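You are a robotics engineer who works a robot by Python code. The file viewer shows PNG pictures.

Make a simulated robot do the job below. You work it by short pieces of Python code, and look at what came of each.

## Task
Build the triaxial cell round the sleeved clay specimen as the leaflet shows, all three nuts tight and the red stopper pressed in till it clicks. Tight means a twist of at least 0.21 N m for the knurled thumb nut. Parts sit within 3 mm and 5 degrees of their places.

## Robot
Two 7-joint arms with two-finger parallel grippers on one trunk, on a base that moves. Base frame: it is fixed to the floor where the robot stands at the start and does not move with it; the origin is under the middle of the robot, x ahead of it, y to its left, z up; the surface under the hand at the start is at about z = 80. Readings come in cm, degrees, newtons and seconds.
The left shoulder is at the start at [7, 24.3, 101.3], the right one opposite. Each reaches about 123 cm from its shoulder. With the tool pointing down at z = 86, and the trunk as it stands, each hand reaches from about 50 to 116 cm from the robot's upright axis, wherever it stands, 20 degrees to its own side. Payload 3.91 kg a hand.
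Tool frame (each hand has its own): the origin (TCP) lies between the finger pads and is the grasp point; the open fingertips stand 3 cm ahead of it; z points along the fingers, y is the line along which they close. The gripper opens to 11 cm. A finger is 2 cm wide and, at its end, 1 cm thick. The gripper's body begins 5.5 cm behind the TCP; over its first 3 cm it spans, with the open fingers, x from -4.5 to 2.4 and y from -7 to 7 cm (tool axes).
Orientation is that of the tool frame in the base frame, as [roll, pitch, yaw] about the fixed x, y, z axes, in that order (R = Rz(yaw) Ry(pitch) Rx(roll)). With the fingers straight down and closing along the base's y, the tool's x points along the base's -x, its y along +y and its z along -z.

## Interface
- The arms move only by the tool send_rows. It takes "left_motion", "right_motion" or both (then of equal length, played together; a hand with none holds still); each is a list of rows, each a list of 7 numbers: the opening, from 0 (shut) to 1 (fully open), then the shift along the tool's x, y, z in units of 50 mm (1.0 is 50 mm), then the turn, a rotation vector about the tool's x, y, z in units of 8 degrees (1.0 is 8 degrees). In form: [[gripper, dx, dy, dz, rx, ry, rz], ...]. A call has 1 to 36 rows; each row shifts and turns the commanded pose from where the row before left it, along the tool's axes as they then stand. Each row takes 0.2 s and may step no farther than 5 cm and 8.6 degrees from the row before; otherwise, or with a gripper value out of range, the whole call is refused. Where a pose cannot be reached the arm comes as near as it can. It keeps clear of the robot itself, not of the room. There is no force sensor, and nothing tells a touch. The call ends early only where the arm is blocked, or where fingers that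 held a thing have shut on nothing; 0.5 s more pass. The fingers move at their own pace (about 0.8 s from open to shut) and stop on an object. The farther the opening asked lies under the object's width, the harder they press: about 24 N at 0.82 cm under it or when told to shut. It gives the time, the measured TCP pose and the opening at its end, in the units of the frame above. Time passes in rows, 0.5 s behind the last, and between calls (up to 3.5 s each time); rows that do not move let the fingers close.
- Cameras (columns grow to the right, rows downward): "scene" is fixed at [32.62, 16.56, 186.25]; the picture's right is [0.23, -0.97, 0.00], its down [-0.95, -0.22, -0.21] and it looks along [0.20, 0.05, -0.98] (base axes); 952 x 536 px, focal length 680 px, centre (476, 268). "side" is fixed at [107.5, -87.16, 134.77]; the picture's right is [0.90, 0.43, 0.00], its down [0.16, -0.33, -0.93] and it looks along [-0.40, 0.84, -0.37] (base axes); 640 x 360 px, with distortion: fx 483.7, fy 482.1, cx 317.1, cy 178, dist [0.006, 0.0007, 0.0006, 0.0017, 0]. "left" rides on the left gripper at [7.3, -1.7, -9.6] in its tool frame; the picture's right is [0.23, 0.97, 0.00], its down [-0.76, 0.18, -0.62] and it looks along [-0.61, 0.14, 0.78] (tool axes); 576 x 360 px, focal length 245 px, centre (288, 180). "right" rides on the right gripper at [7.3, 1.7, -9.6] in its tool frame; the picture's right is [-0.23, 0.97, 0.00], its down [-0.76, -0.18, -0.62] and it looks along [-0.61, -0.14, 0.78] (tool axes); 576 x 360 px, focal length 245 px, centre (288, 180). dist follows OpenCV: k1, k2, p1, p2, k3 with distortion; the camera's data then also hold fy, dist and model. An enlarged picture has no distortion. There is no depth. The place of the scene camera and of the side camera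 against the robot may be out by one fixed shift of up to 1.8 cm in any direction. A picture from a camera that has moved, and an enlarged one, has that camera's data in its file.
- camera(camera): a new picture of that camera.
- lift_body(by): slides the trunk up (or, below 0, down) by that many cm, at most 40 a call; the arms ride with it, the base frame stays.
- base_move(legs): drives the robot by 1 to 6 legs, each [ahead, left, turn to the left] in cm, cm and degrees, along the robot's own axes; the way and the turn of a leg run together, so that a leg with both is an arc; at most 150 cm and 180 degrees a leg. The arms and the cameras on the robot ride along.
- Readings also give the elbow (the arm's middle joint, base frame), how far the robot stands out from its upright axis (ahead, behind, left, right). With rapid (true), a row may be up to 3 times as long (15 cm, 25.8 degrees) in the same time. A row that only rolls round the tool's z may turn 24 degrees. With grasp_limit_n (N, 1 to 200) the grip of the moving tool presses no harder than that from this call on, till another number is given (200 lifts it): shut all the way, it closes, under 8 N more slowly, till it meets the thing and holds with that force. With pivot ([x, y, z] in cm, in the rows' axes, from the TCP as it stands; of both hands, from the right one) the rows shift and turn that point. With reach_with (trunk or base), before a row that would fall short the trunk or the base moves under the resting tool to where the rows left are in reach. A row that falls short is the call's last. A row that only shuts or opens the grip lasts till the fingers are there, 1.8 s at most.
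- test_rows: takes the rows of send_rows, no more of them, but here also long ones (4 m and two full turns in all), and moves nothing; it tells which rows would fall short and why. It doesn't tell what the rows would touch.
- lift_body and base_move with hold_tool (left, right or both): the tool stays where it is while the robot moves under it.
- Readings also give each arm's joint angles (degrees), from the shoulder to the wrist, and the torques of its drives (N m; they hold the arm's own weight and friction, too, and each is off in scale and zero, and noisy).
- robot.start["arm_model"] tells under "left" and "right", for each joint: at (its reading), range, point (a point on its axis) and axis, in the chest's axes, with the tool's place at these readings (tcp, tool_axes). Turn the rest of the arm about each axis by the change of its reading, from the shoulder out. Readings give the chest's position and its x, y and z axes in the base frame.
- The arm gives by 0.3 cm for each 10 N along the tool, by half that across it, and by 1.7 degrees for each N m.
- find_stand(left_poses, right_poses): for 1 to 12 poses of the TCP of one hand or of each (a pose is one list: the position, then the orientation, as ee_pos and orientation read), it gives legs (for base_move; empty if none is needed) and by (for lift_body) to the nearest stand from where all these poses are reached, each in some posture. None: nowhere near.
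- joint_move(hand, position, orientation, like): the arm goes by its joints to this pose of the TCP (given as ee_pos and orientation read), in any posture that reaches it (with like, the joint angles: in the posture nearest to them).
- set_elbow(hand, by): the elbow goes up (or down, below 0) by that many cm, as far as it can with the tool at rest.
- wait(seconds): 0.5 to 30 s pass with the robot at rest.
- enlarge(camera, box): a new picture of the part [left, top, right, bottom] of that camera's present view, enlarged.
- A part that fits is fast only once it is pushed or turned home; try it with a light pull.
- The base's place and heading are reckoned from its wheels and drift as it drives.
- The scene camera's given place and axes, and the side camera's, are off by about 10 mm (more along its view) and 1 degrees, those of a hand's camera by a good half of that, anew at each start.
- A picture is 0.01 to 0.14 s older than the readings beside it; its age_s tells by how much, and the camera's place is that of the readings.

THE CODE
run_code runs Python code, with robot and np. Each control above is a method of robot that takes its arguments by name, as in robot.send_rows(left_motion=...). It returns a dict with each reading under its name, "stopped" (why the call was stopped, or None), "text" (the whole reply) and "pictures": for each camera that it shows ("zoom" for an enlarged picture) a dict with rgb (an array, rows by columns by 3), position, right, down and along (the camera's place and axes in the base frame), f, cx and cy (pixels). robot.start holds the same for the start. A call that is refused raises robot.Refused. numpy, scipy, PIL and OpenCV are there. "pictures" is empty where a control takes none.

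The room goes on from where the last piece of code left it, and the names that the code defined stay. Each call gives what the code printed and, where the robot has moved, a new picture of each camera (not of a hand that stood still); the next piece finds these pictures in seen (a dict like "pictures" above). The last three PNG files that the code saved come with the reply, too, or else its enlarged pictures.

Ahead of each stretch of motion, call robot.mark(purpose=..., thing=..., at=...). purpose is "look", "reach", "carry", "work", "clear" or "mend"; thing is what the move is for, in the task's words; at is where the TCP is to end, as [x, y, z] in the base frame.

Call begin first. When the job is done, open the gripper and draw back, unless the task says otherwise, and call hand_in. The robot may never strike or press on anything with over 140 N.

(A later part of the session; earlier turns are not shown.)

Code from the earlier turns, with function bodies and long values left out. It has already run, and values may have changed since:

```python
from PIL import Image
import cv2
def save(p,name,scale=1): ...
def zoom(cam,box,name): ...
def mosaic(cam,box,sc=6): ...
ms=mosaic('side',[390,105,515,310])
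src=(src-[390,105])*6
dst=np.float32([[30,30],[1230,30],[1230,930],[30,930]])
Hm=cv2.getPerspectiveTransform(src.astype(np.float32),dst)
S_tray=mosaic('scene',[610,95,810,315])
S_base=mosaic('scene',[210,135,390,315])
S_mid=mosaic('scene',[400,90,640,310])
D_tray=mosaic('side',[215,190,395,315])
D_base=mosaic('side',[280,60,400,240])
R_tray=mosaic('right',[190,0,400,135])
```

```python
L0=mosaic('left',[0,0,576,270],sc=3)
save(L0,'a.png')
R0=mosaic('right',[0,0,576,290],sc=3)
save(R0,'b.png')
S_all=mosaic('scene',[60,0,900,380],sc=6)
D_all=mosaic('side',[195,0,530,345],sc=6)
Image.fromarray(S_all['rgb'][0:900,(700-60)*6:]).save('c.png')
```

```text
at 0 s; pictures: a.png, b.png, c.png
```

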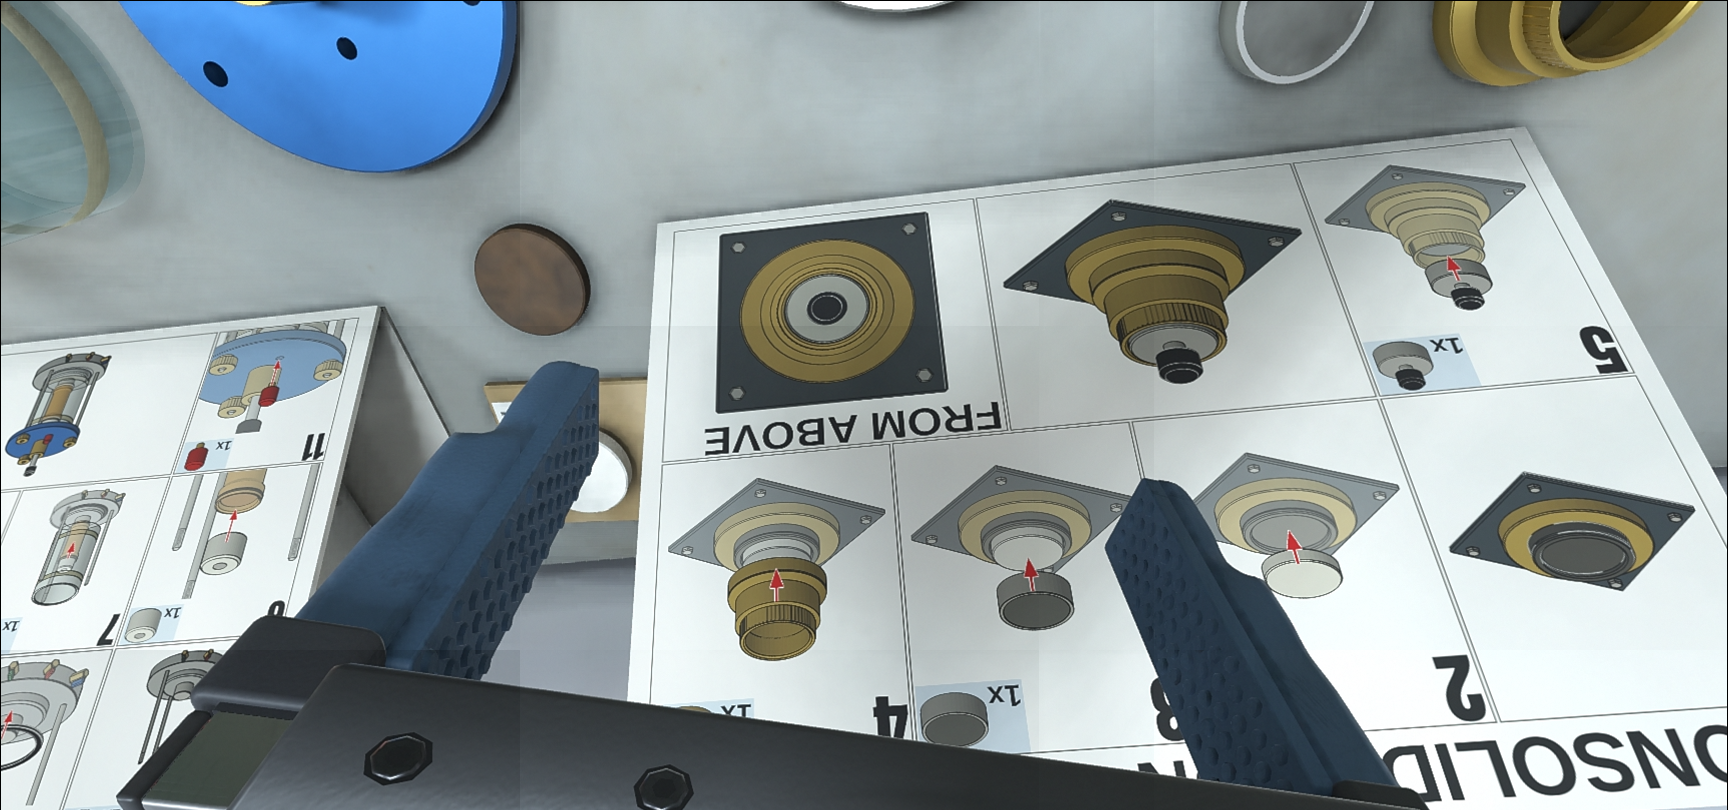

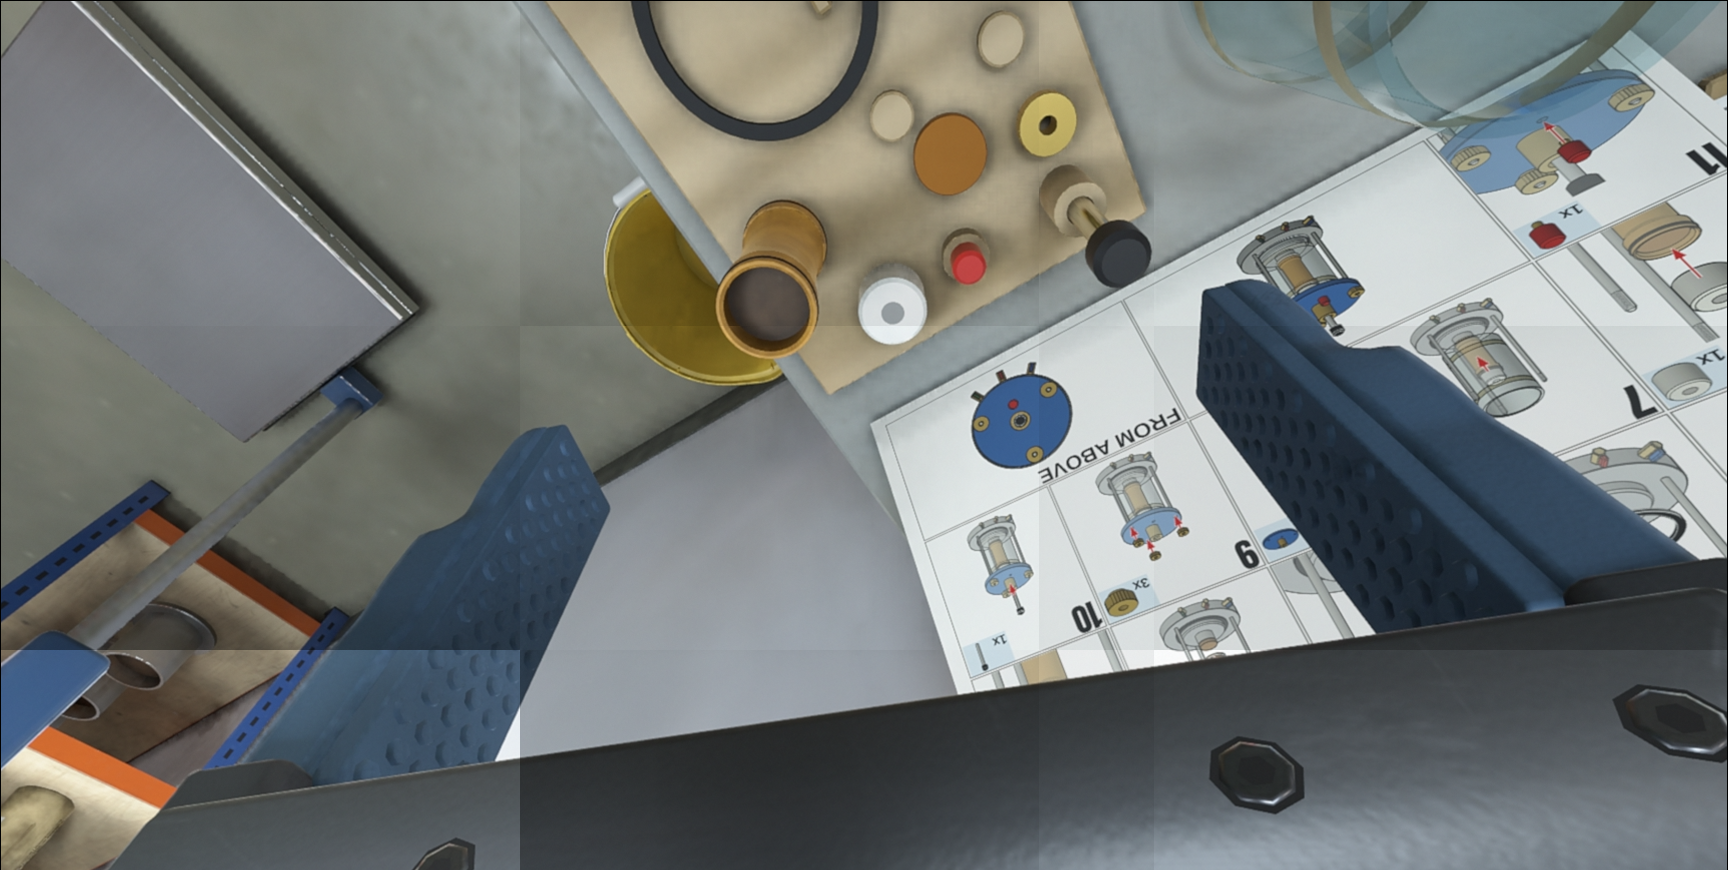

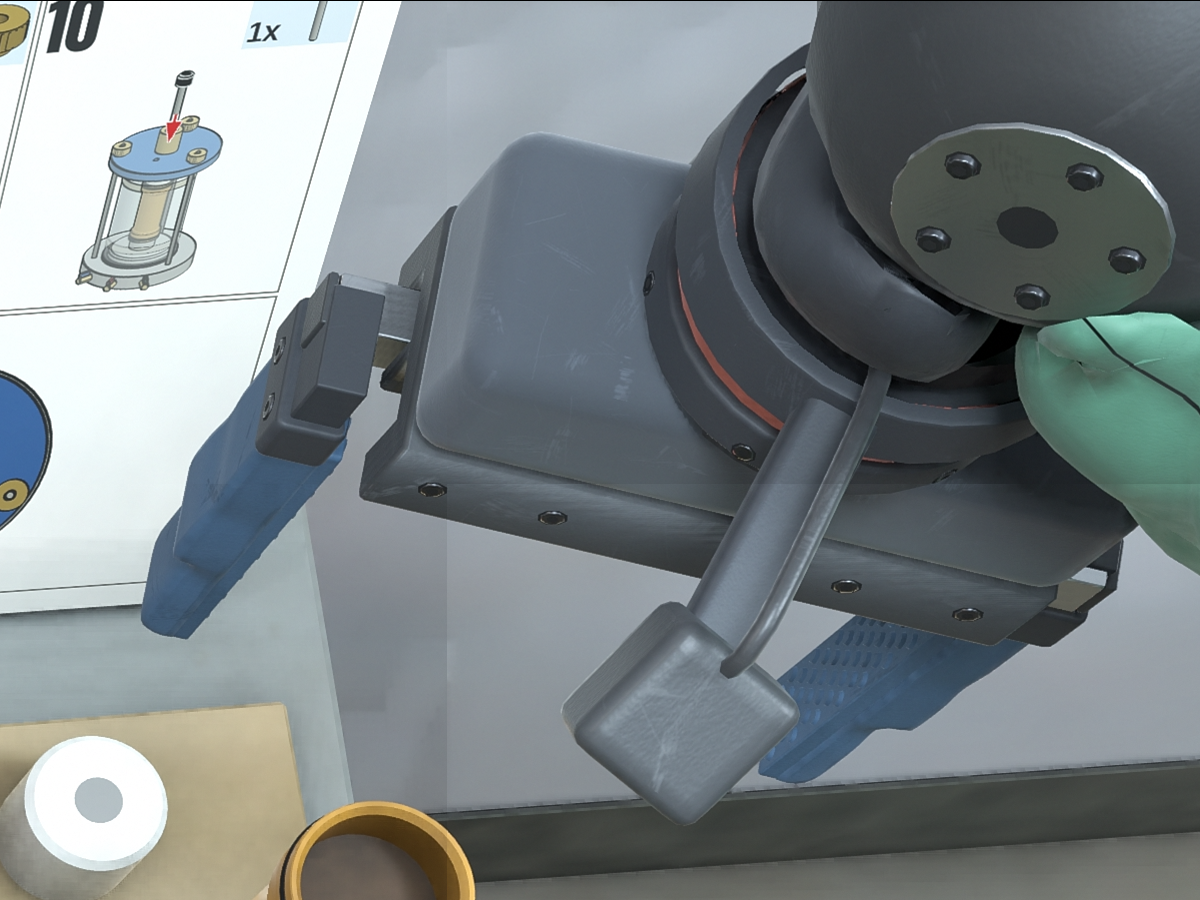

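```python
from scipy.spatial.transform import Rotation as Rot
from scipy.optimize import least_squares
np.set_printoptions(precision=3,suppress=True,linewidth=170)
def rpy2R(o): return Rot.from_euler('xyz',o,degrees=True).as_matrix()
def R2rpy(R): return Rot.from_matrix(R).as_euler('xyz',degrees=True)
def orth(M):
    U,_,Vt=np.linalg.svd(M); return U@Vt
def camR(p): return orth(np.stack([p['right'],p['down'],p['along']],1))
st=robot.start
for v,c in [(S_tray,'scene'),(S_base,'scene'),(S_mid,'scene'),(S_all,'scene'),(D_tray,'side'),(D_base,'side'),(D_all,'side'),(ms,'side'),(R_tray,'right'),(R0,'right'),(L0,'left')]:
    v['cam']=c; v['R0']=camR(v); v['p0']=np.array(v['position'],float)
    v['rd']={k:st[k] for k in st if k not in('pictures','arm_model','text')}
COR={c:np.zeros(6) for c in ['scene','side','left','right']}
def pose(v,cor=None):
    c=(cor or COR)[v['cam']]
    return v['p0']+v['R0']@c[:3], v['R0']@Rot.from_rotvec(np.radians(c[3:])).as_matrix()
def proj(v,X,cor=None):
    p,R=pose(v,cor); q=(np.asarray(X,float)-p)@R
    return np.stack([v['f']*q[...,0]/q[...,2]+v['cx']-.5, v['f']*q[...,1]/q[...,2]+v['cy']-.5],-1)
def ray(v,uv,cor=None):
    p,R=pose(v,cor); d=R@np.array([(uv[0]+.5-v['cx'])/v['f'],(uv[1]+.5-v['cy'])/v['f'],1]); return p,d/np.linalg.norm(d)
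def atz(v,uv,z):
    p,d=ray(v,uv); return p+d*(z-p[2])/d[2]
def tri(obs):
    A=np.zeros((3,3));b=np.zeros(3)
    for v,uv in obs:
        p,d=ray(v,uv); M=np.eye(3)-np.outer(d,d); A+=M;b+=M@p
    return np.linalg.solve(A,b)
def toolpose(rd,h): return np.array(rd[h+'_ee_pos'],float),rpy2R(rd[h+'_orientation'])
P={
'cap':[(S_tray,(638,230)),(D_tray,(907,473)),(R_tray,(646,626))],
'nutA':[(S_tray,(231,411)),(D_tray,(806,331)),(R_tray,(956,250))],
'nutB':[(S_tray,(449,1166)),(D_tray,(223,340))],
'nutC':[(S_tray,(869,1107)),(D_tray,(164,511))],
'stop':[(S_tray,(461,243)),(D_tray,(909,394)),(R_tray,(799,536))],
'ram':[(S_tray,(328,121)),(D_tray,(920,84)),(R_tray,(1108,523))],
'spec':[(S_tray,(922,316)),(D_tray,(727,310)),(R_tray,(393,619))],
'st1':[(S_tray,(404,448)),(R_tray,(761,310))],
'st2':[(S_tray,(259,755)),(D_tray,(547,314))],
'b1':[(S_tray,(72,197)),(D_tray,(1001,339)),(R_tray,(1148,425))],
'b2':[(S_tray,(820,134)),(D_tray,(1016,681)),(R_tray,(521,786))],
'b3':[(S_tray,(1008,1203)),(D_tray,(58,620))],
'b4':[(S_tray,(215,1269)),(D_tray,(209,299))],
'peg1':[(S_tray,(258,571)),(R_tray,(863,80))],
'peg2':[(S_tray,(482,552)),(R_tray,(644,234))],
'rod1':[(S_base,(231,96)),(D_base,(456,215))],
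'rod2':[(S_base,(661,384)),(D_base,(303,250))],
'rod3':[(S_base,(109,609)),(D_base,(247,200))],
'H2':[(S_mid,(574,522)),(D_base,(440,848)),(L0,(215,73))],
'H3':[(S_mid,(423,914)),(D_base,(217,794))],
'vent':[(S_mid,(344,549)),(D_base,(439,792)),(L0,(346,48))],
'leafLL':[(S_mid,(510,161)),(L0,(378,307)),(R0,(1632,33)),(D_base,(690,877))],
'dark':[(S_mid,(187,190)),(L0,(529,281)),(D_base,(676,788))],
'leaf2LR':[(S_base,(1066,20)),(L0,(657,223)),(D_base,(626,741))],
}
# finger tips (tool frame)
F=[(R0,'right',(1,5.5,3),(1203,290)),(R0,'right',(-1,5.5,3),(1197,393)),(R0,'right',(1,-5.5,3),(567,426)),(R0,'right',(-1,-5.5,3),(610,508)),
(L0,'left',(1,-5.5,3),(598,369)),(L0,'left',(-1,-5.5,3),(599,452)),(L0,'left',(1,5.5,3),(1144,478)),(L0,'left',(-1,5.5,3),(1105,543)),
(D_base,'right',(1,-6.5,3),(146,421)),(D_base,'right',(-1,-6.5,3),(221,427)),(D_base,'right',(1,5.5,3),(317,327)),(D_base,'right',(-1,5.5,3),(379,332)),
(D_base,'left',(1,-6.5,3),(564,184)),(D_base,'left',(-1,-6.5,3),(609,187)),(D_base,'left',(1,5.5,3),(642,142)),(D_base,'left',(-1,5.5,3),(683,145))]
for v,h,q,uv in F:
    p,R=toolpose(v['rd'],h); print(v['cam'],h,q,proj(v,p+R@np.array(q)),uv)
names=list(P); cams=list(COR)
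x0=np.concatenate([np.zeros(24)]+[tri(P[n]) for n in names])
def res(x):
    cor={c:x[6*i:6*i+6] for i,c in enumerate(cams)}
    r=[]
    for i,n in enumerate(names):
        for v,uv in P[n]: r+=list((proj(v,x[24+3*i:27+3*i],cor)-uv)/1.5)
    for v,h,q,uv in F:
        p,R=toolpose(v['rd'],h); r+=list((proj(v,p+R@np.array(q),cor)-uv)/(8 if v['cam']==h else 4))
    for c in cams:
        s=[1.3]*3+[1]*3 if c in('scene','side') else [.5]*3+[.6]*3
        r+=list(cor[c]/s)
    return np.array(r)
sol=least_squares(res,x0,loss='soft_l1')
for i,c in enumerate(cams): COR[c]=sol.x[6*i:6*i+6]; print(c,COR[c])
PT={n:sol.x[24+3*i:27+3*i] for i,n in enumerate(names)}
for n in names: print(n,PT[n],[np.round(proj(v,PT[n])-uv,1) for v,uv in P[n]])
for v,h,q,uv in F:
    p,R=toolpose(v['rd'],h); print(v['cam'],h,q,proj(v,p+R@np.array(q))-uv)
```

```text
right right (1, 5.5, 3) [1145.906  338.084] (1203, 290)
right right (-1, 5.5, 3) [1145.354  433.365] (1197, 393)
right right (1, -5.5, 3) [579.32  457.633] (567, 426)
right right (-1, -5.5, 3) [622.004 534.523] (610, 508)
left left (1, -5.5, 3) [584.369 329.022] (598, 369)
left left (-1, -5.5, 3) [584.584 424.217] (599, 452)
left left (1, 5.5, 3) [1146.919  449.868] (1144, 478)
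left left (-1, 5.5, 3) [1104.269  526.598] (1105, 543)
side right (1, -6.5, 3) [140.015 426.89 ] (146, 421)
side right (-1, -6.5, 3) [203.156 435.413] (221, 427)
side right (1, 5.5, 3) [311.189 333.336] (317, 327)
side right (-1, 5.5, 3) [368.902 340.106] (379, 332)
side left (1, -6.5, 3) [565.044 189.698] (564, 184)
side left (-1, -6.5, 3) [605.041 193.539] (609, 187)
side left (1, 5.5, 3) [643.475 147.015] (642, 142)
side left (-1, 5.5, 3) [681.173 150.362] (683, 145)
scene [ 0.338  2.12   0.162 -0.568 -0.336 -1.319]
side [-0.839  0.097  0.655 -0.032  0.36   0.035]
left [ 0.034 -0.432 -0.493  0.201 -0.546  0.307]
right [-0.331  0.471  1.424  0.085  0.182 -0.733]
cap [ 81.017 -10.594  83.908] [array([-0.3, -0.8]), array([ 0.1, -0.1]), array([-0.7, -0.6])]
nutA [73.9   -1.411 82.642] [array([0.5, 0.3]), array([-0.4,  0.3]), array([0.9, 0.3])]
nutB [ 55.361 -10.884  82.628] [array([0.1, 0.2]), array([ 0.4, -0. ])]
nutC [ 59.553 -21.026  82.619] [array([0.1, 0.2]), array([ 0.2, -0. ])]
stop [79.455 -6.131 84.   ] [array([ 0.6, -0.8]), array([-0.4,  0.5]), array([ 0.6, -0.6])]
ram [77.511 -0.498 92.761] [array([-0.4,  0.4]), array([ 1. , -0.7]), array([-0.6, -0.1])]
spec [ 76.793 -15.722  91.42 ] [array([-2.2,  0.1]), array([-0.1, -0.2]), array([-1.4,  0.8])]
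st1 [74.354 -6.223 81.846] [array([0.2, 0.6]), array([0.4, 0.3])]
st2 [64.86  -4.033 82.504] [array([0.1, 0.3]), array([ 0.4, -0.1])]
b1 [79.573  3.736 80.997] [array([ 1.1, -0.8]), array([-1.3,  1.6]), array([ 2.1, -0.3])]
b2 [ 86.451 -15.66   80.959] [array([-0.9, -0.5]), array([-0.1, -0.1]), array([-1.4,  0. ])]
b3 [ 58.435 -25.525  80.968] [array([-0.3, -0.9]), array([-1.3,  0. ])]
b4 [51.589 -5.981 80.945] [array([0.3, 0.8]), array([ 1.5, -0.1])]
peg1 [70.056 -3.163 81.72 ] [array([0.5, 1.1]), array([0.8, 0.5])]
peg2 [72.057 -8.812 81.752] [array([0.3, 0.5]), array([0.5, 0.2])]
rod1 [ 54.258  52.074 103.008] [array([-0. , -0.1]), array([-0.3,  0.1])]
rod2 [ 50.407  41.285 102.995] [array([-0. , -0.1]), array([-0.2,  0.1])]
rod3 [ 42.873  51.032 102.953] [array([-0. , -0.2]), array([-0.4,  0.1])]
H2 [65.878 21.668 82.001] [array([0.3, 0.3]), array([-0.1, -0.3]), array([0.3, 0.3])]
H3 [54.509 22.885 81.972] [array([0., 0.]), array([ 0., -0.])]
vent [63.636 27.424 81.985] [array([-0.2,  0. ]), array([0.9, 0.3]), array([-0.4, -0.4])]
leafLL [75.968 26.004 80.805] [array([-0.7, -2.1]), array([-0.5, -1. ]), array([-3.7, -7.2]), array([ 0.4, -0.4])]
dark [72.72  34.253 81.224] [array([0.1, 0.2]), array([0.3, 2.5]), array([-1.1,  0.1])]
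leaf2LR [68.41  40.514 80.539] [array([0.3, 0.4]), array([ 0.3, -0.2]), array([ 0.9, -0.4])]
right right (1, 5.5, 3) [-1.688 -0.128]
right right (-1, 5.5, 3) [-2.793  7.402]
right right (1, -5.5, 3) [-0.997 -6.144]
right right (-1, -5.5, 3) [ 2.846 -0.054]
left left (1, -5.5, 3) [ 1.777 -4.474]
left left (-1, -5.5, 3) [0.682 1.646]
left left (1, 5.5, 3) [-0.346 -3.557]
left left (-1, 5.5, 3) [-1.703  4.579]
side right (1, -6.5, 3) [ 4.657 -1.437]
side right (-1, -6.5, 3) [-6.388  1.1  ]
side right (1, 5.5, 3) [ 2.811 -1.024]
side right (-1, 5.5, 3) [-0.849  0.755]
side left (1, -6.5, 3) [ 1.593 -0.313]
side left (-1, -6.5, 3) [-3.164  0.539]
side left (1, 5.5, 3) [ 0.913 -0.807]
side left (-1, 5.5, 3) [-2.188 -0.448]
at 0 s; pictures: none, as the robot has not moved
```

```python
def crop(v,box):
    q=dict(v); x0,y0,x1,y1=[int(b) for b in box]; x0=max(x0,0);y0=max(y0,0)
    q['rgb']=v['rgb'][y0:y1,x0:x1]; q['cx']=v['cx']-x0; q['cy']=v['cy']-y0; return q
Dg=crop(D_all,[(260-195)*6,0,(430-195)*6,140*6]); save(Dg,'a.png')
Sg=crop(S_all,[(160-60)*6,0,(350-60)*6,120*6]); save(Sg,'b.png')
Sr=crop(S_all,[(700-60)*6,0,840*6,900])
def view(cam,box,sc=6,rd=None):
    v=mosaic(cam,box,sc); v['cam']=cam; v['R0']=camR(v); v['p0']=np.array(v['position'],float); v['rd']=dict(rd or RD); return v
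RD={k:st[k] for k in st if k not in('pictures','arm_model','text')}
Sr2=view('scene',[720,0,952,170]); save(Sr2,'c.png')
```

```text
at 0 s; pictures: a.png, b.png, c.png
```

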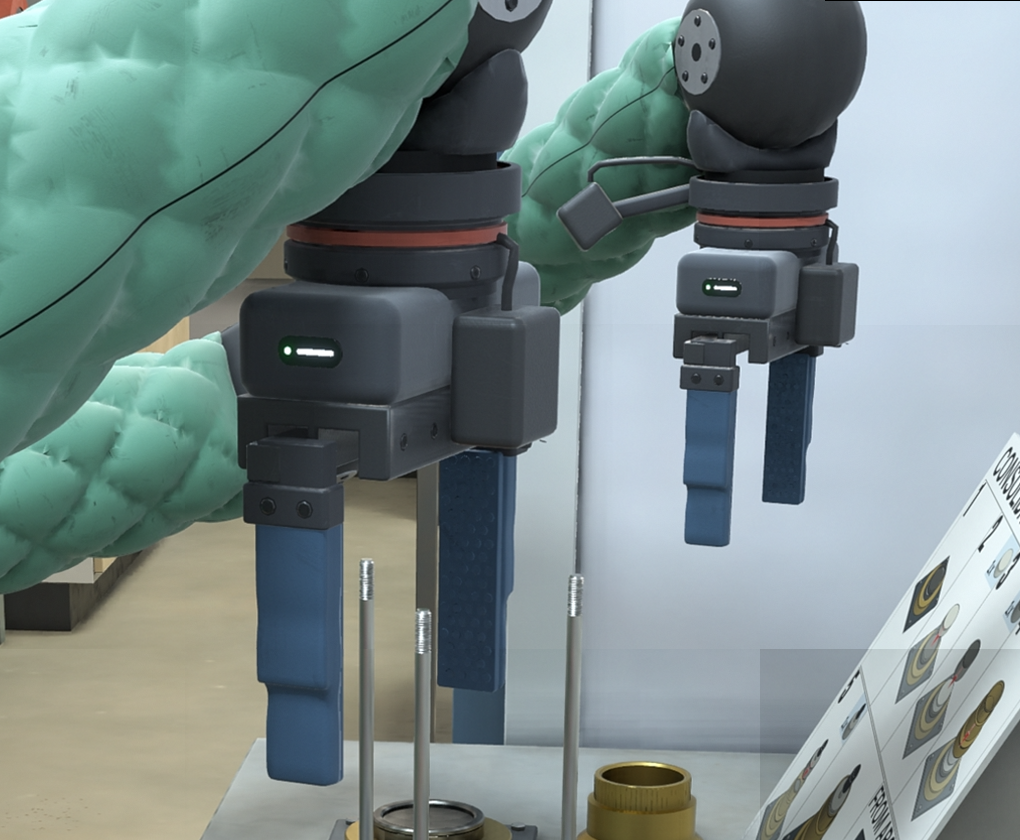

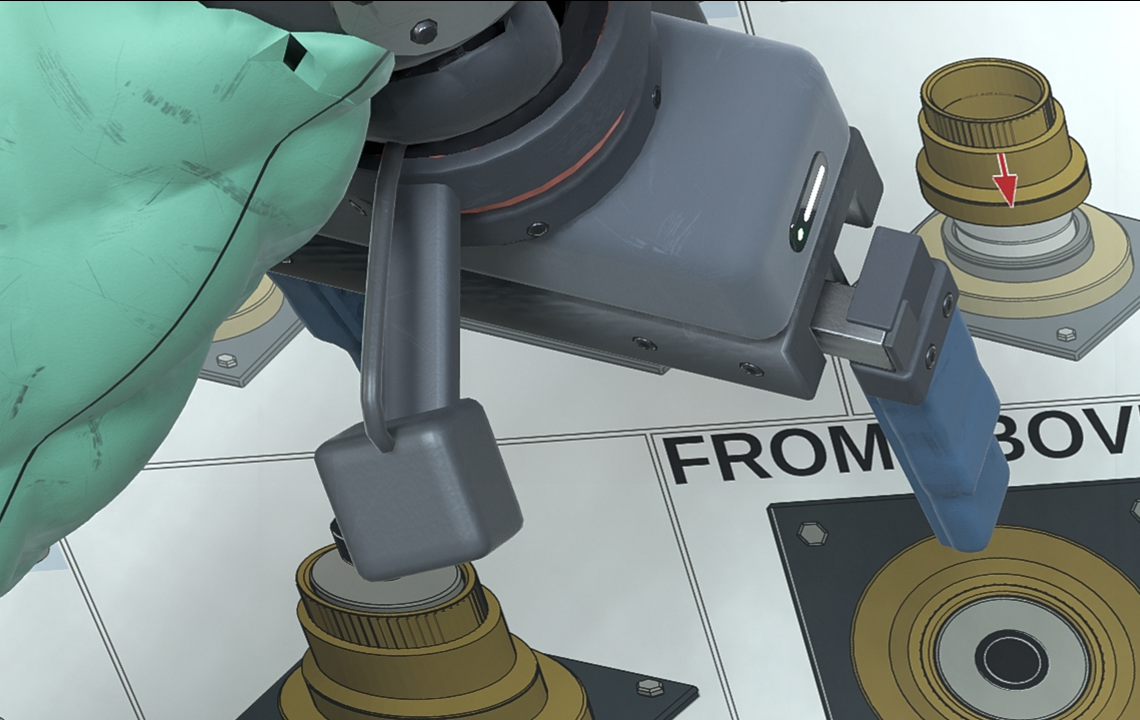

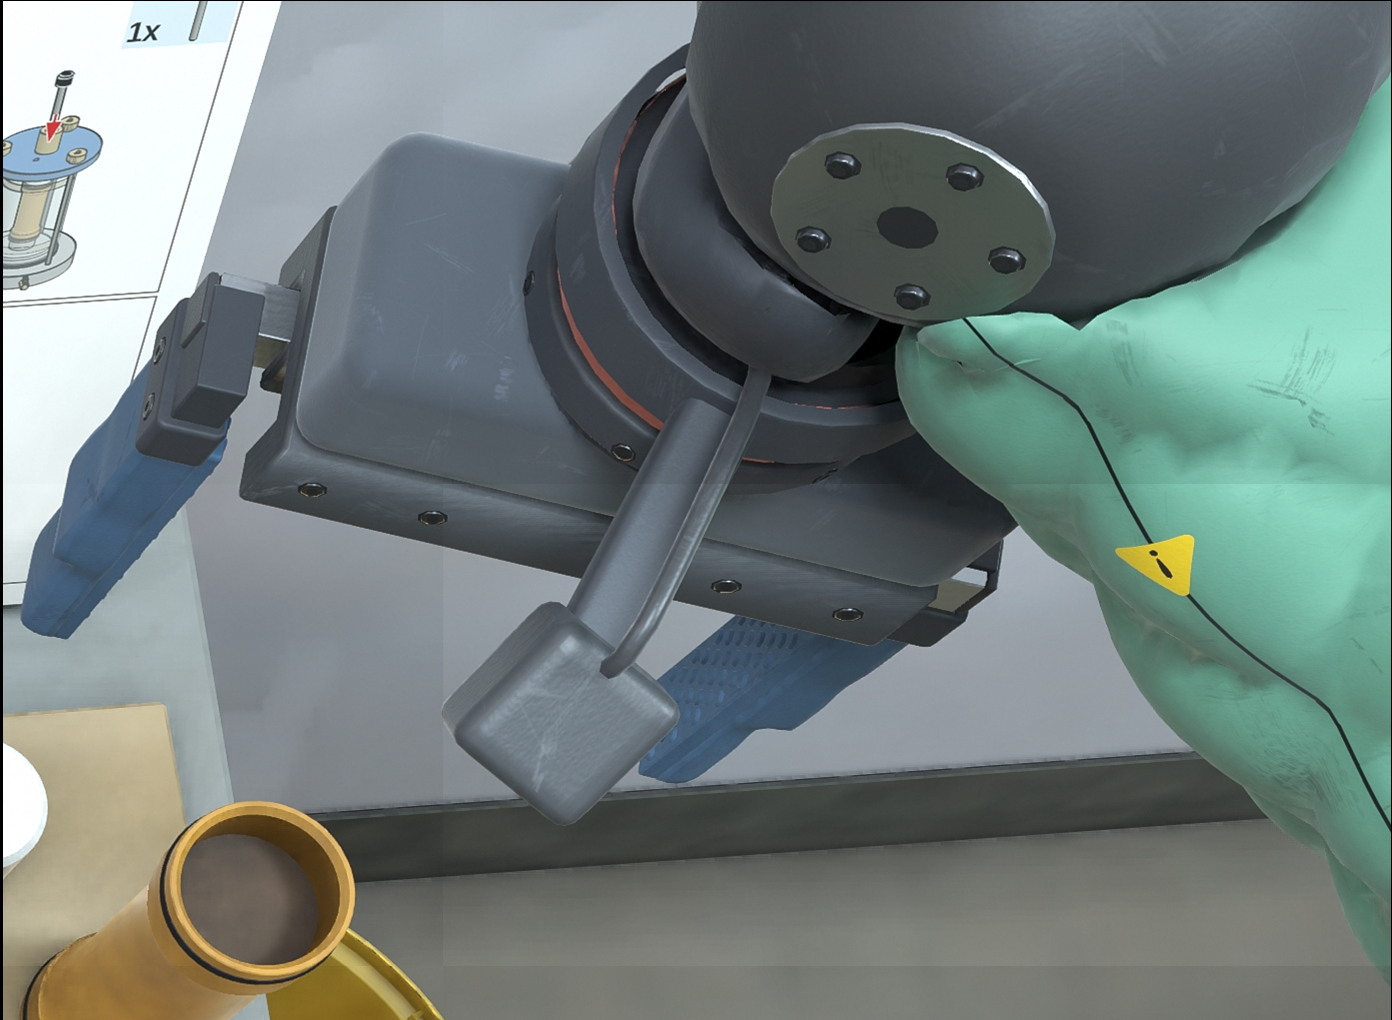

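```python
def totool(rd,h,X):
    p,R=toolpose(rd,h); return (np.asarray(X)-p)@R
def atplane_tool(v,uv,h,ax,val):
    p,d=ray(v,uv); tp,R=toolpose(v['rd'],h); p=(p-tp)@R; d=d@R; return p+d*(val-p[ax])/d[ax]
print(totool(RD,'right',tri([(Sr2,(873,645)),(Dg,(240,466))])))
print(totool(RD,'left',tri([(Sg,(812,398)),(Dg,(673,357))])))
print(atplane_tool(Sr2,(243,497),'right',0,2.1),atplane_tool(Dg,(388,479),'right',0,-2.1))
print('box',[atplane_tool(Dg,uv,'right',0,-4.4) for uv in[(520,447),(556,432),(523,310)]])
print('cam',totool(RD,'left',tri([(Sg,(420,490)),(Dg,(589,216))])))
print('finger',[atplane_tool(Dg,uv,'right',0,-1.1) for uv in[(333,785),(343,778),(328,690),(343,680),(328,530),(343,523),(333,487)]])
print('ball',[atplane_tool(Dg,uv,'left',1,0) for uv in[(867,50),(680,50),(690,190),(838,190),(556,210),(585,251),(593,181)]])
def circ(c,r,n=(0,0,1),a=None):
    n=np.array(n,float); n/=np.linalg.norm(n)
    u=np.array([1,0,0.])-n*n[0]; u/=np.linalg.norm(u); w=np.cross(n,u)
    if a is None: a=np.linspace(0,2*np.pi,121)
    return np.asarray(c,float)+r*(np.outer(np.cos(a),u)+np.outer(np.sin(a),w))
def draw(v,curves,name,box=None,sc=1,pts=()):
    im=np.ascontiguousarray(v['rgb']).astype(np.uint8).copy()
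    if sc!=1: im=cv2.resize(im,None,fx=sc,fy=sc,interpolation=cv2.INTER_CUBIC)
    cols=[(255,0,0),(0,200,0),(255,0,255),(0,220,255),(255,255,0),(255,128,0)]
    for i,c in enumerate(curves):
        uv=(proj(v,np.atleast_2d(c))+.5)*sc-.5
        for q in uv:
            if np.all(np.abs(q)<1e4): cv2.circle(im,(int(round(q[0]*16)),int(round(q[1]*16))),16 if len(uv)>8 else 48,cols[i%6],-1,cv2.LINE_AA,4)
    for q in pts:
        q=(np.array(q)+.5)*sc-.5; cv2.circle(im,(int(round(q[0]*16)),int(round(q[1]*16))),16,(0,255,0),-1,cv2.LINE_AA,4)
    if box is not None:
        b=[max(0,int(x*sc)) for x in box]; im=im[b[1]:b[3],b[0]:b[2]]
    Image.fromarray(im).save(name)
def fitcirc(obs,x0,free_n=False,fix={}):
    # obs: [(view, pts)], x=[cx,cy,cz,r,nx,ny]
    x0=np.array(list(x0)+[0,0][:6-len(x0)],float)
    for k,val in fix.items(): x0[k]=val
    idx=[i for i in range(6 if free_n else 4) if i not in fix]
    def res(y):
        x=x0.copy(); x[idx]=y
        return np.concatenate([cdist(v,pts,x) for v,pts in obs])
    s=least_squares(res,x0[idx],loss='soft_l1',f_scale=0.7); x=x0.copy(); x[idx]=s.x
    return x,np.sqrt(np.mean(s.fun**2))
def cdist(v,pts,x,cor=None):
    # signed pixel (Sampson) distance from projected circle
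    p,R=pose(v,cor); n=np.array([x[4],x[5],1.]); n/=np.linalg.norm(n)
    u=np.array([1,0,0.])-n*n[0]; u/=np.linalg.norm(u); w=np.cross(n,u)
    K=np.array([[v['f'],0,v['cx']-.5],[0,v['f'],v['cy']-.5],[0,0,1]])
    H=K@R.T@np.stack([u*x[3],w*x[3],x[:3]-p],1); Hi=np.linalg.inv(H)
    C=Hi.T@np.diag([1,1,-1.])@Hi
    q=np.c_[np.asarray(pts,float),np.ones(len(pts))]; Cq=q@C
    return (Cq*q).sum(1)/(2*np.hypot(Cq[:,0],Cq[:,1]))
from scipy.ndimage import map_coordinates,gaussian_filter1d
def edges(v,x,win=5,arc=(0,360),n=90,thr=3):
    a=np.radians(np.linspace(arc[0],arc[1],n)); x=np.array(list(x)+[0,0][:6-len(x)],float)
    N=(x[4],x[5],1)
    uv=proj(v,circ(x[:3],x[3],N,a)); t=proj(v,circ(x[:3],x[3],N,a+1e-3))-uv
    t/=np.linalg.norm(t,axis=1)[:,None]; nn=np.c_[t[:,1],-t[:,0]]
    s=np.arange(-win-2,win+2.01,.25); out=[]; im=v['rgb']; Hh,W=im.shape[:2]
    for p,m,tt in zip(uv,nn,t):
        if not(win+6<p[0]<W-win-6 and win+6<p[1]<Hh-win-6): continue
        x0,y0=int(p[0])-win-6,int(p[1])-win-6; sub=im[y0:y0+2*win+14,x0:x0+2*win+14].astype(float)
        q=p+s[:,None,None]*m+np.array([-1.5,0,1.5])[None,:,None]*tt-[x0,y0]
        pr=np.stack([map_coordinates(sub[...,c],[q[...,1],q[...,0]],order=1).mean(1) for c in range(3)],1)
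        g=np.linalg.norm(gaussian_filter1d(pr,3,axis=0,order=1),axis=1)*4
        g2=g[8:-8]; i=np.argmax(g2)
        if g2[i]>thr and 0<i<len(g2)-1: out.append(p+m*s[i+8])
    return np.array(out).reshape(-1,2)
C={}
def manual(name,obs,x0,**k):
    x,e=fitcirc(obs,x0,**k); C[name]=x; print(name,x,round(e,2))
manual('basetop',[(S_base,[(255,620),(590,300),(901,600),(570,926),(330,415),(820,815)]),(D_base,[(168,607),(230,648),(480,608),(220,563),(280,657)])],[49,48,82.6,8.3])
manual('spigtop',[(S_base,[(388,600),(570,426),(741,590),(560,768)]),(D_base,[(239,578),(408,580),(280,601),(323,604)])],[49,48,84,4.5])
manual('spigbot',[(S_base,[(763,600),(570,790),(700,742)]),(D_base,[(234,600),(280,623),(413,603)])],[49,48,82.6,4.8])
manual('pedtop',[(S_base,[(471,578),(546,504),(616,572),(542,646)]),(D_base,[(325,527),(359,538),(325,549),(291,538)])],[49,48,86,1.9])
manual('ringo',[(S_tray,[(424,785),(620,603),(853,830),(665,1014),(490,655),(790,965)]),(D_tray,[(279,475),(445,373),(620,475),(450,577)]),(R_tray,[(390,283),(125,10),(617,10),(210,200),(560,190)])],[65,-14,82,5.6],free_n=True)
manual('ringi',[(S_tray,[(453,790),(620,630),(823,830),(660,985)]),(D_tray,[(303,475),(445,386),(597,475),(450,561)]),(R_tray,[(390,247),(160,10),(584,10)])],[65,-14,82,4.8],free_n=True)
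manual('st1',[(S_tray,[(335,447),(404,382),(474,450),(405,514)]),(R_tray,[(689,315),(765,231),(833,305),(756,390)])],[74,-6,82,1.9])
manual('st2',[(S_tray,[(187,760),(261,687),(331,755),(258,824)]),(D_tray,[(496,312),(547,308),(598,318),(547,321)])],[65,-4,82.5,1.9],free_n=True)
manual('spectop',[(S_tray,[(829,310),(918,231),(1015,320),(930,406)]),(D_tray,[(653,310),(727,275),(801,313),(727,347)]),(R_tray,[(293,615),(390,520),(494,620),(397,717)])],[77,-16,91.4,2.2])
manual('specin',[(S_tray,[(847,310),(918,246),(999,320),(926,389)]),(D_tray,[(666,310),(727,282),(788,312),(727,340)]),(R_tray,[(309,615),(390,536),(478,620),(397,702)])],[77,-16,91.4,1.9])
manual('cyltop',[(S_mid,[(848,290),(1075,72),(1324,295),(1100,520)]),(D_base,[(287,612),(430,565),(571,613),(430,661)])],[72,11,96,5.5])
manual('cylin',[(S_mid,[(873,300),(1100,497),(1298,295)]),(D_base,[(430,571),(555,613),(430,655)])],[72,11,96,5.])
manual('cylbot',[(S_mid,[(790,520),(1000,725),(870,675)]),(D_tray,[(674,228),(805,286),(730,275)])],[72,11,80,5.5])
manual('platetop',[(S_mid,[(64,670),(370,380),(677,670),(370,968)]),(D_base,[(188,800),(365,870),(545,800),(260,742)])],[60.6,26,82,8])
manual('bushtop',[(S_mid,[(302,630),(368,567),(433,630),(368,692)]),(D_base,[(330,720),(366,708),(404,720)])],[60.6,26,86,1.6])
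manual('capo',[(S_tray,[(565,230),(632,167),(708,235),(640,300)]),(D_tray,[(848,482),(966,484),(907,511)])],[81,-10.6,83.6,1.9])
manual('nutC',[(S_tray,[(813,1105),(866,1054),(923,1110),(872,1160)]),(D_tray,[(122,512),(165,488),(208,511),(165,534)])],[59.5,-21,82.6,1.4])
manual('nutChole',[(S_tray,[(852,1106),(869,1091),(886,1108),(869,1124)]),(D_tray,[(150,511),(178,511),(164,504),(164,518)])],[59.5,-21,82.6,.4])
```

```text
[ 2.352 -5.666 -5.557]
[ 2.254 -5.883 -5.551]
[ 2.1    5.075 -5.111] [-2.1   -5.482 -5.531]
box [array([-4.4  , -1.689, -5.99 ]), array([-4.4  ,  1.053, -6.005]), array([-4.4  , -1.719, -9.701])]
cam [  8.076  -2.289 -11.332]
finger [array([-1.1  , -6.816,  2.816]), array([-1.1  , -6.163,  2.781]), array([-1.1  , -7.144,  0.037]), array([-1.1  , -6.18 , -0.028]), array([-1.1  , -7.151, -4.357]), array([-1.1  , -6.207, -4.381]), array([-1.1  , -6.842, -5.457])]
ball [array([ -4.372,   0.   , -19.043]), array([  4.645,   0.   , -18.843]), array([  3.823,   0.   , -12.541]), array([ -3.439,   0.   , -12.838]), array([ 10.647,   0.   , -11.322]), array([ 9.062,  0.   , -9.46 ]), array([  8.775,   0.   , -12.757])]
basetop [48.971 47.99  82.275  8.422  0.     0.   ] 2.32
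spigtop [48.93  47.938 83.855  4.531  0.     0.   ] 0.37
spigbot [48.927 47.923 82.73   4.87   0.     0.   ] 1.17
pedtop [48.941 47.938 86.001  1.832  0.     0.   ] 0.61
ringo [ 66.21  -14.076  81.978   5.657   0.06   -0.038] 2.75
ringi [ 66.199 -14.024  81.968   4.897   0.071  -0.031] 0.89
st1 [74.433 -6.244 81.725  1.845  0.     0.   ] 0.38
st2 [64.86  -4.026 82.48   1.842 -0.11   0.395] 0.35
spectop [ 76.817 -15.748  91.43    2.241   0.      0.   ] 1.86
specin [ 76.797 -15.752  91.425   1.853   0.      0.   ] 2.02
cyltop [69.072 10.752 97.03   5.473  0.     0.   ] 1.59
cylin [69.055 10.758 97.008  4.899  0.     0.   ] 0.86
cylbot [69.332 10.585 80.577  5.726  0.     0.   ] 2.28
platetop [60.63  25.907 81.832  8.107  0.     0.   ] 0.63
bushtop [60.593 25.894 85.501  1.673  0.     0.   ] 0.23
capo [ 81.003 -10.631  83.712   1.888   0.      0.   ] 0.5
nutC [ 59.56  -20.994  82.61    1.386   0.      0.   ] 0.58
nutChole [ 59.545 -21.026  82.617   0.435   0.      0.   ] 0.33
at 0 s; pictures: none, as the robot has not moved
```

```python
Q={}
def setp(n,val):
    Q[n]=np.atleast_1d(np.array(val,float))
setp('B',[48.93,47.93]); setp('basetop',[82.45,8.4]); setp('spigtop',[83.86,4.53]); setp('pedtop',[86.0,1.82]); setp('spigbot',[82.6,4.87])
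setp('ring',[66.2,-14.04,81.97,0.07,-0.032]); setp('ringr',[5.65,4.9])
setp('st1',[74.42,-6.24,81.75]); setp('st2',[64.86,-4.03,82.48,-.11,.395]); setp('str',[1.845])
setp('spec',[76.8,-15.75,91.43]); setp('specr',[2.24,1.86])
setp('plate',[60.61,25.9]); setp('platetop',[81.9,8.1]); setp('bushtop',[85.5,1.67])
setp('cap',PT['cap']); setp('capr',[0.65])
for n in 'ABC': setp('nut'+n,PT['nut'+n])
setp('nutr',[1.39,.435])
CF={
'basetop':lambda q:np.r_[q['B'],q['basetop'],0,0],
'spigtop':lambda q:np.r_[q['B'],q['spigtop'],0,0],
'pedtop':lambda q:np.r_[q['B'],q['pedtop'],0,0],
'spigbot':lambda q:np.r_[q['B'],q['spigbot'],0,0],
'ringo':lambda q:np.r_[q['ring'][:3],q['ringr'][0],q['ring'][3:]],
'ringi':lambda q:np.r_[q['ring'][:3],q['ringr'][1],q['ring'][3:]],
'st1':lambda q:np.r_[q['st1'],q['str'],0,0],
'st2':lambda q:np.r_[q['st2'][:3],q['str'],q['st2'][3:]],
'platetop':lambda q:np.r_[q['plate'],q['platetop'],0,0],
'bushtop':lambda q:np.r_[q['plate'],q['bushtop'],0,0],
'capd':lambda q:np.r_[q['cap'],q['capr'][0],0,0],
}
for n in 'ABC':
    CF['nut'+n]=lambda q,n=n:np.r_[q['nut'+n],q['nutr'][1],0,0]
def cc(x): return circ(x[:3],x[3],(x[4],x[5],1))
cur=[cc(CF[n](Q)) for n in CF]
draw(D_base,cur,'a.png',box=[110,480,600,920],sc=2.5)
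draw(D_tray,cur,'b.png',box=[100,260,680,620],sc=2.5)
draw(D_tray,[],'c.png',box=[620,50,1000,660],sc=2)
```

```text
at 0 s; pictures: a.png, b.png, c.png
```

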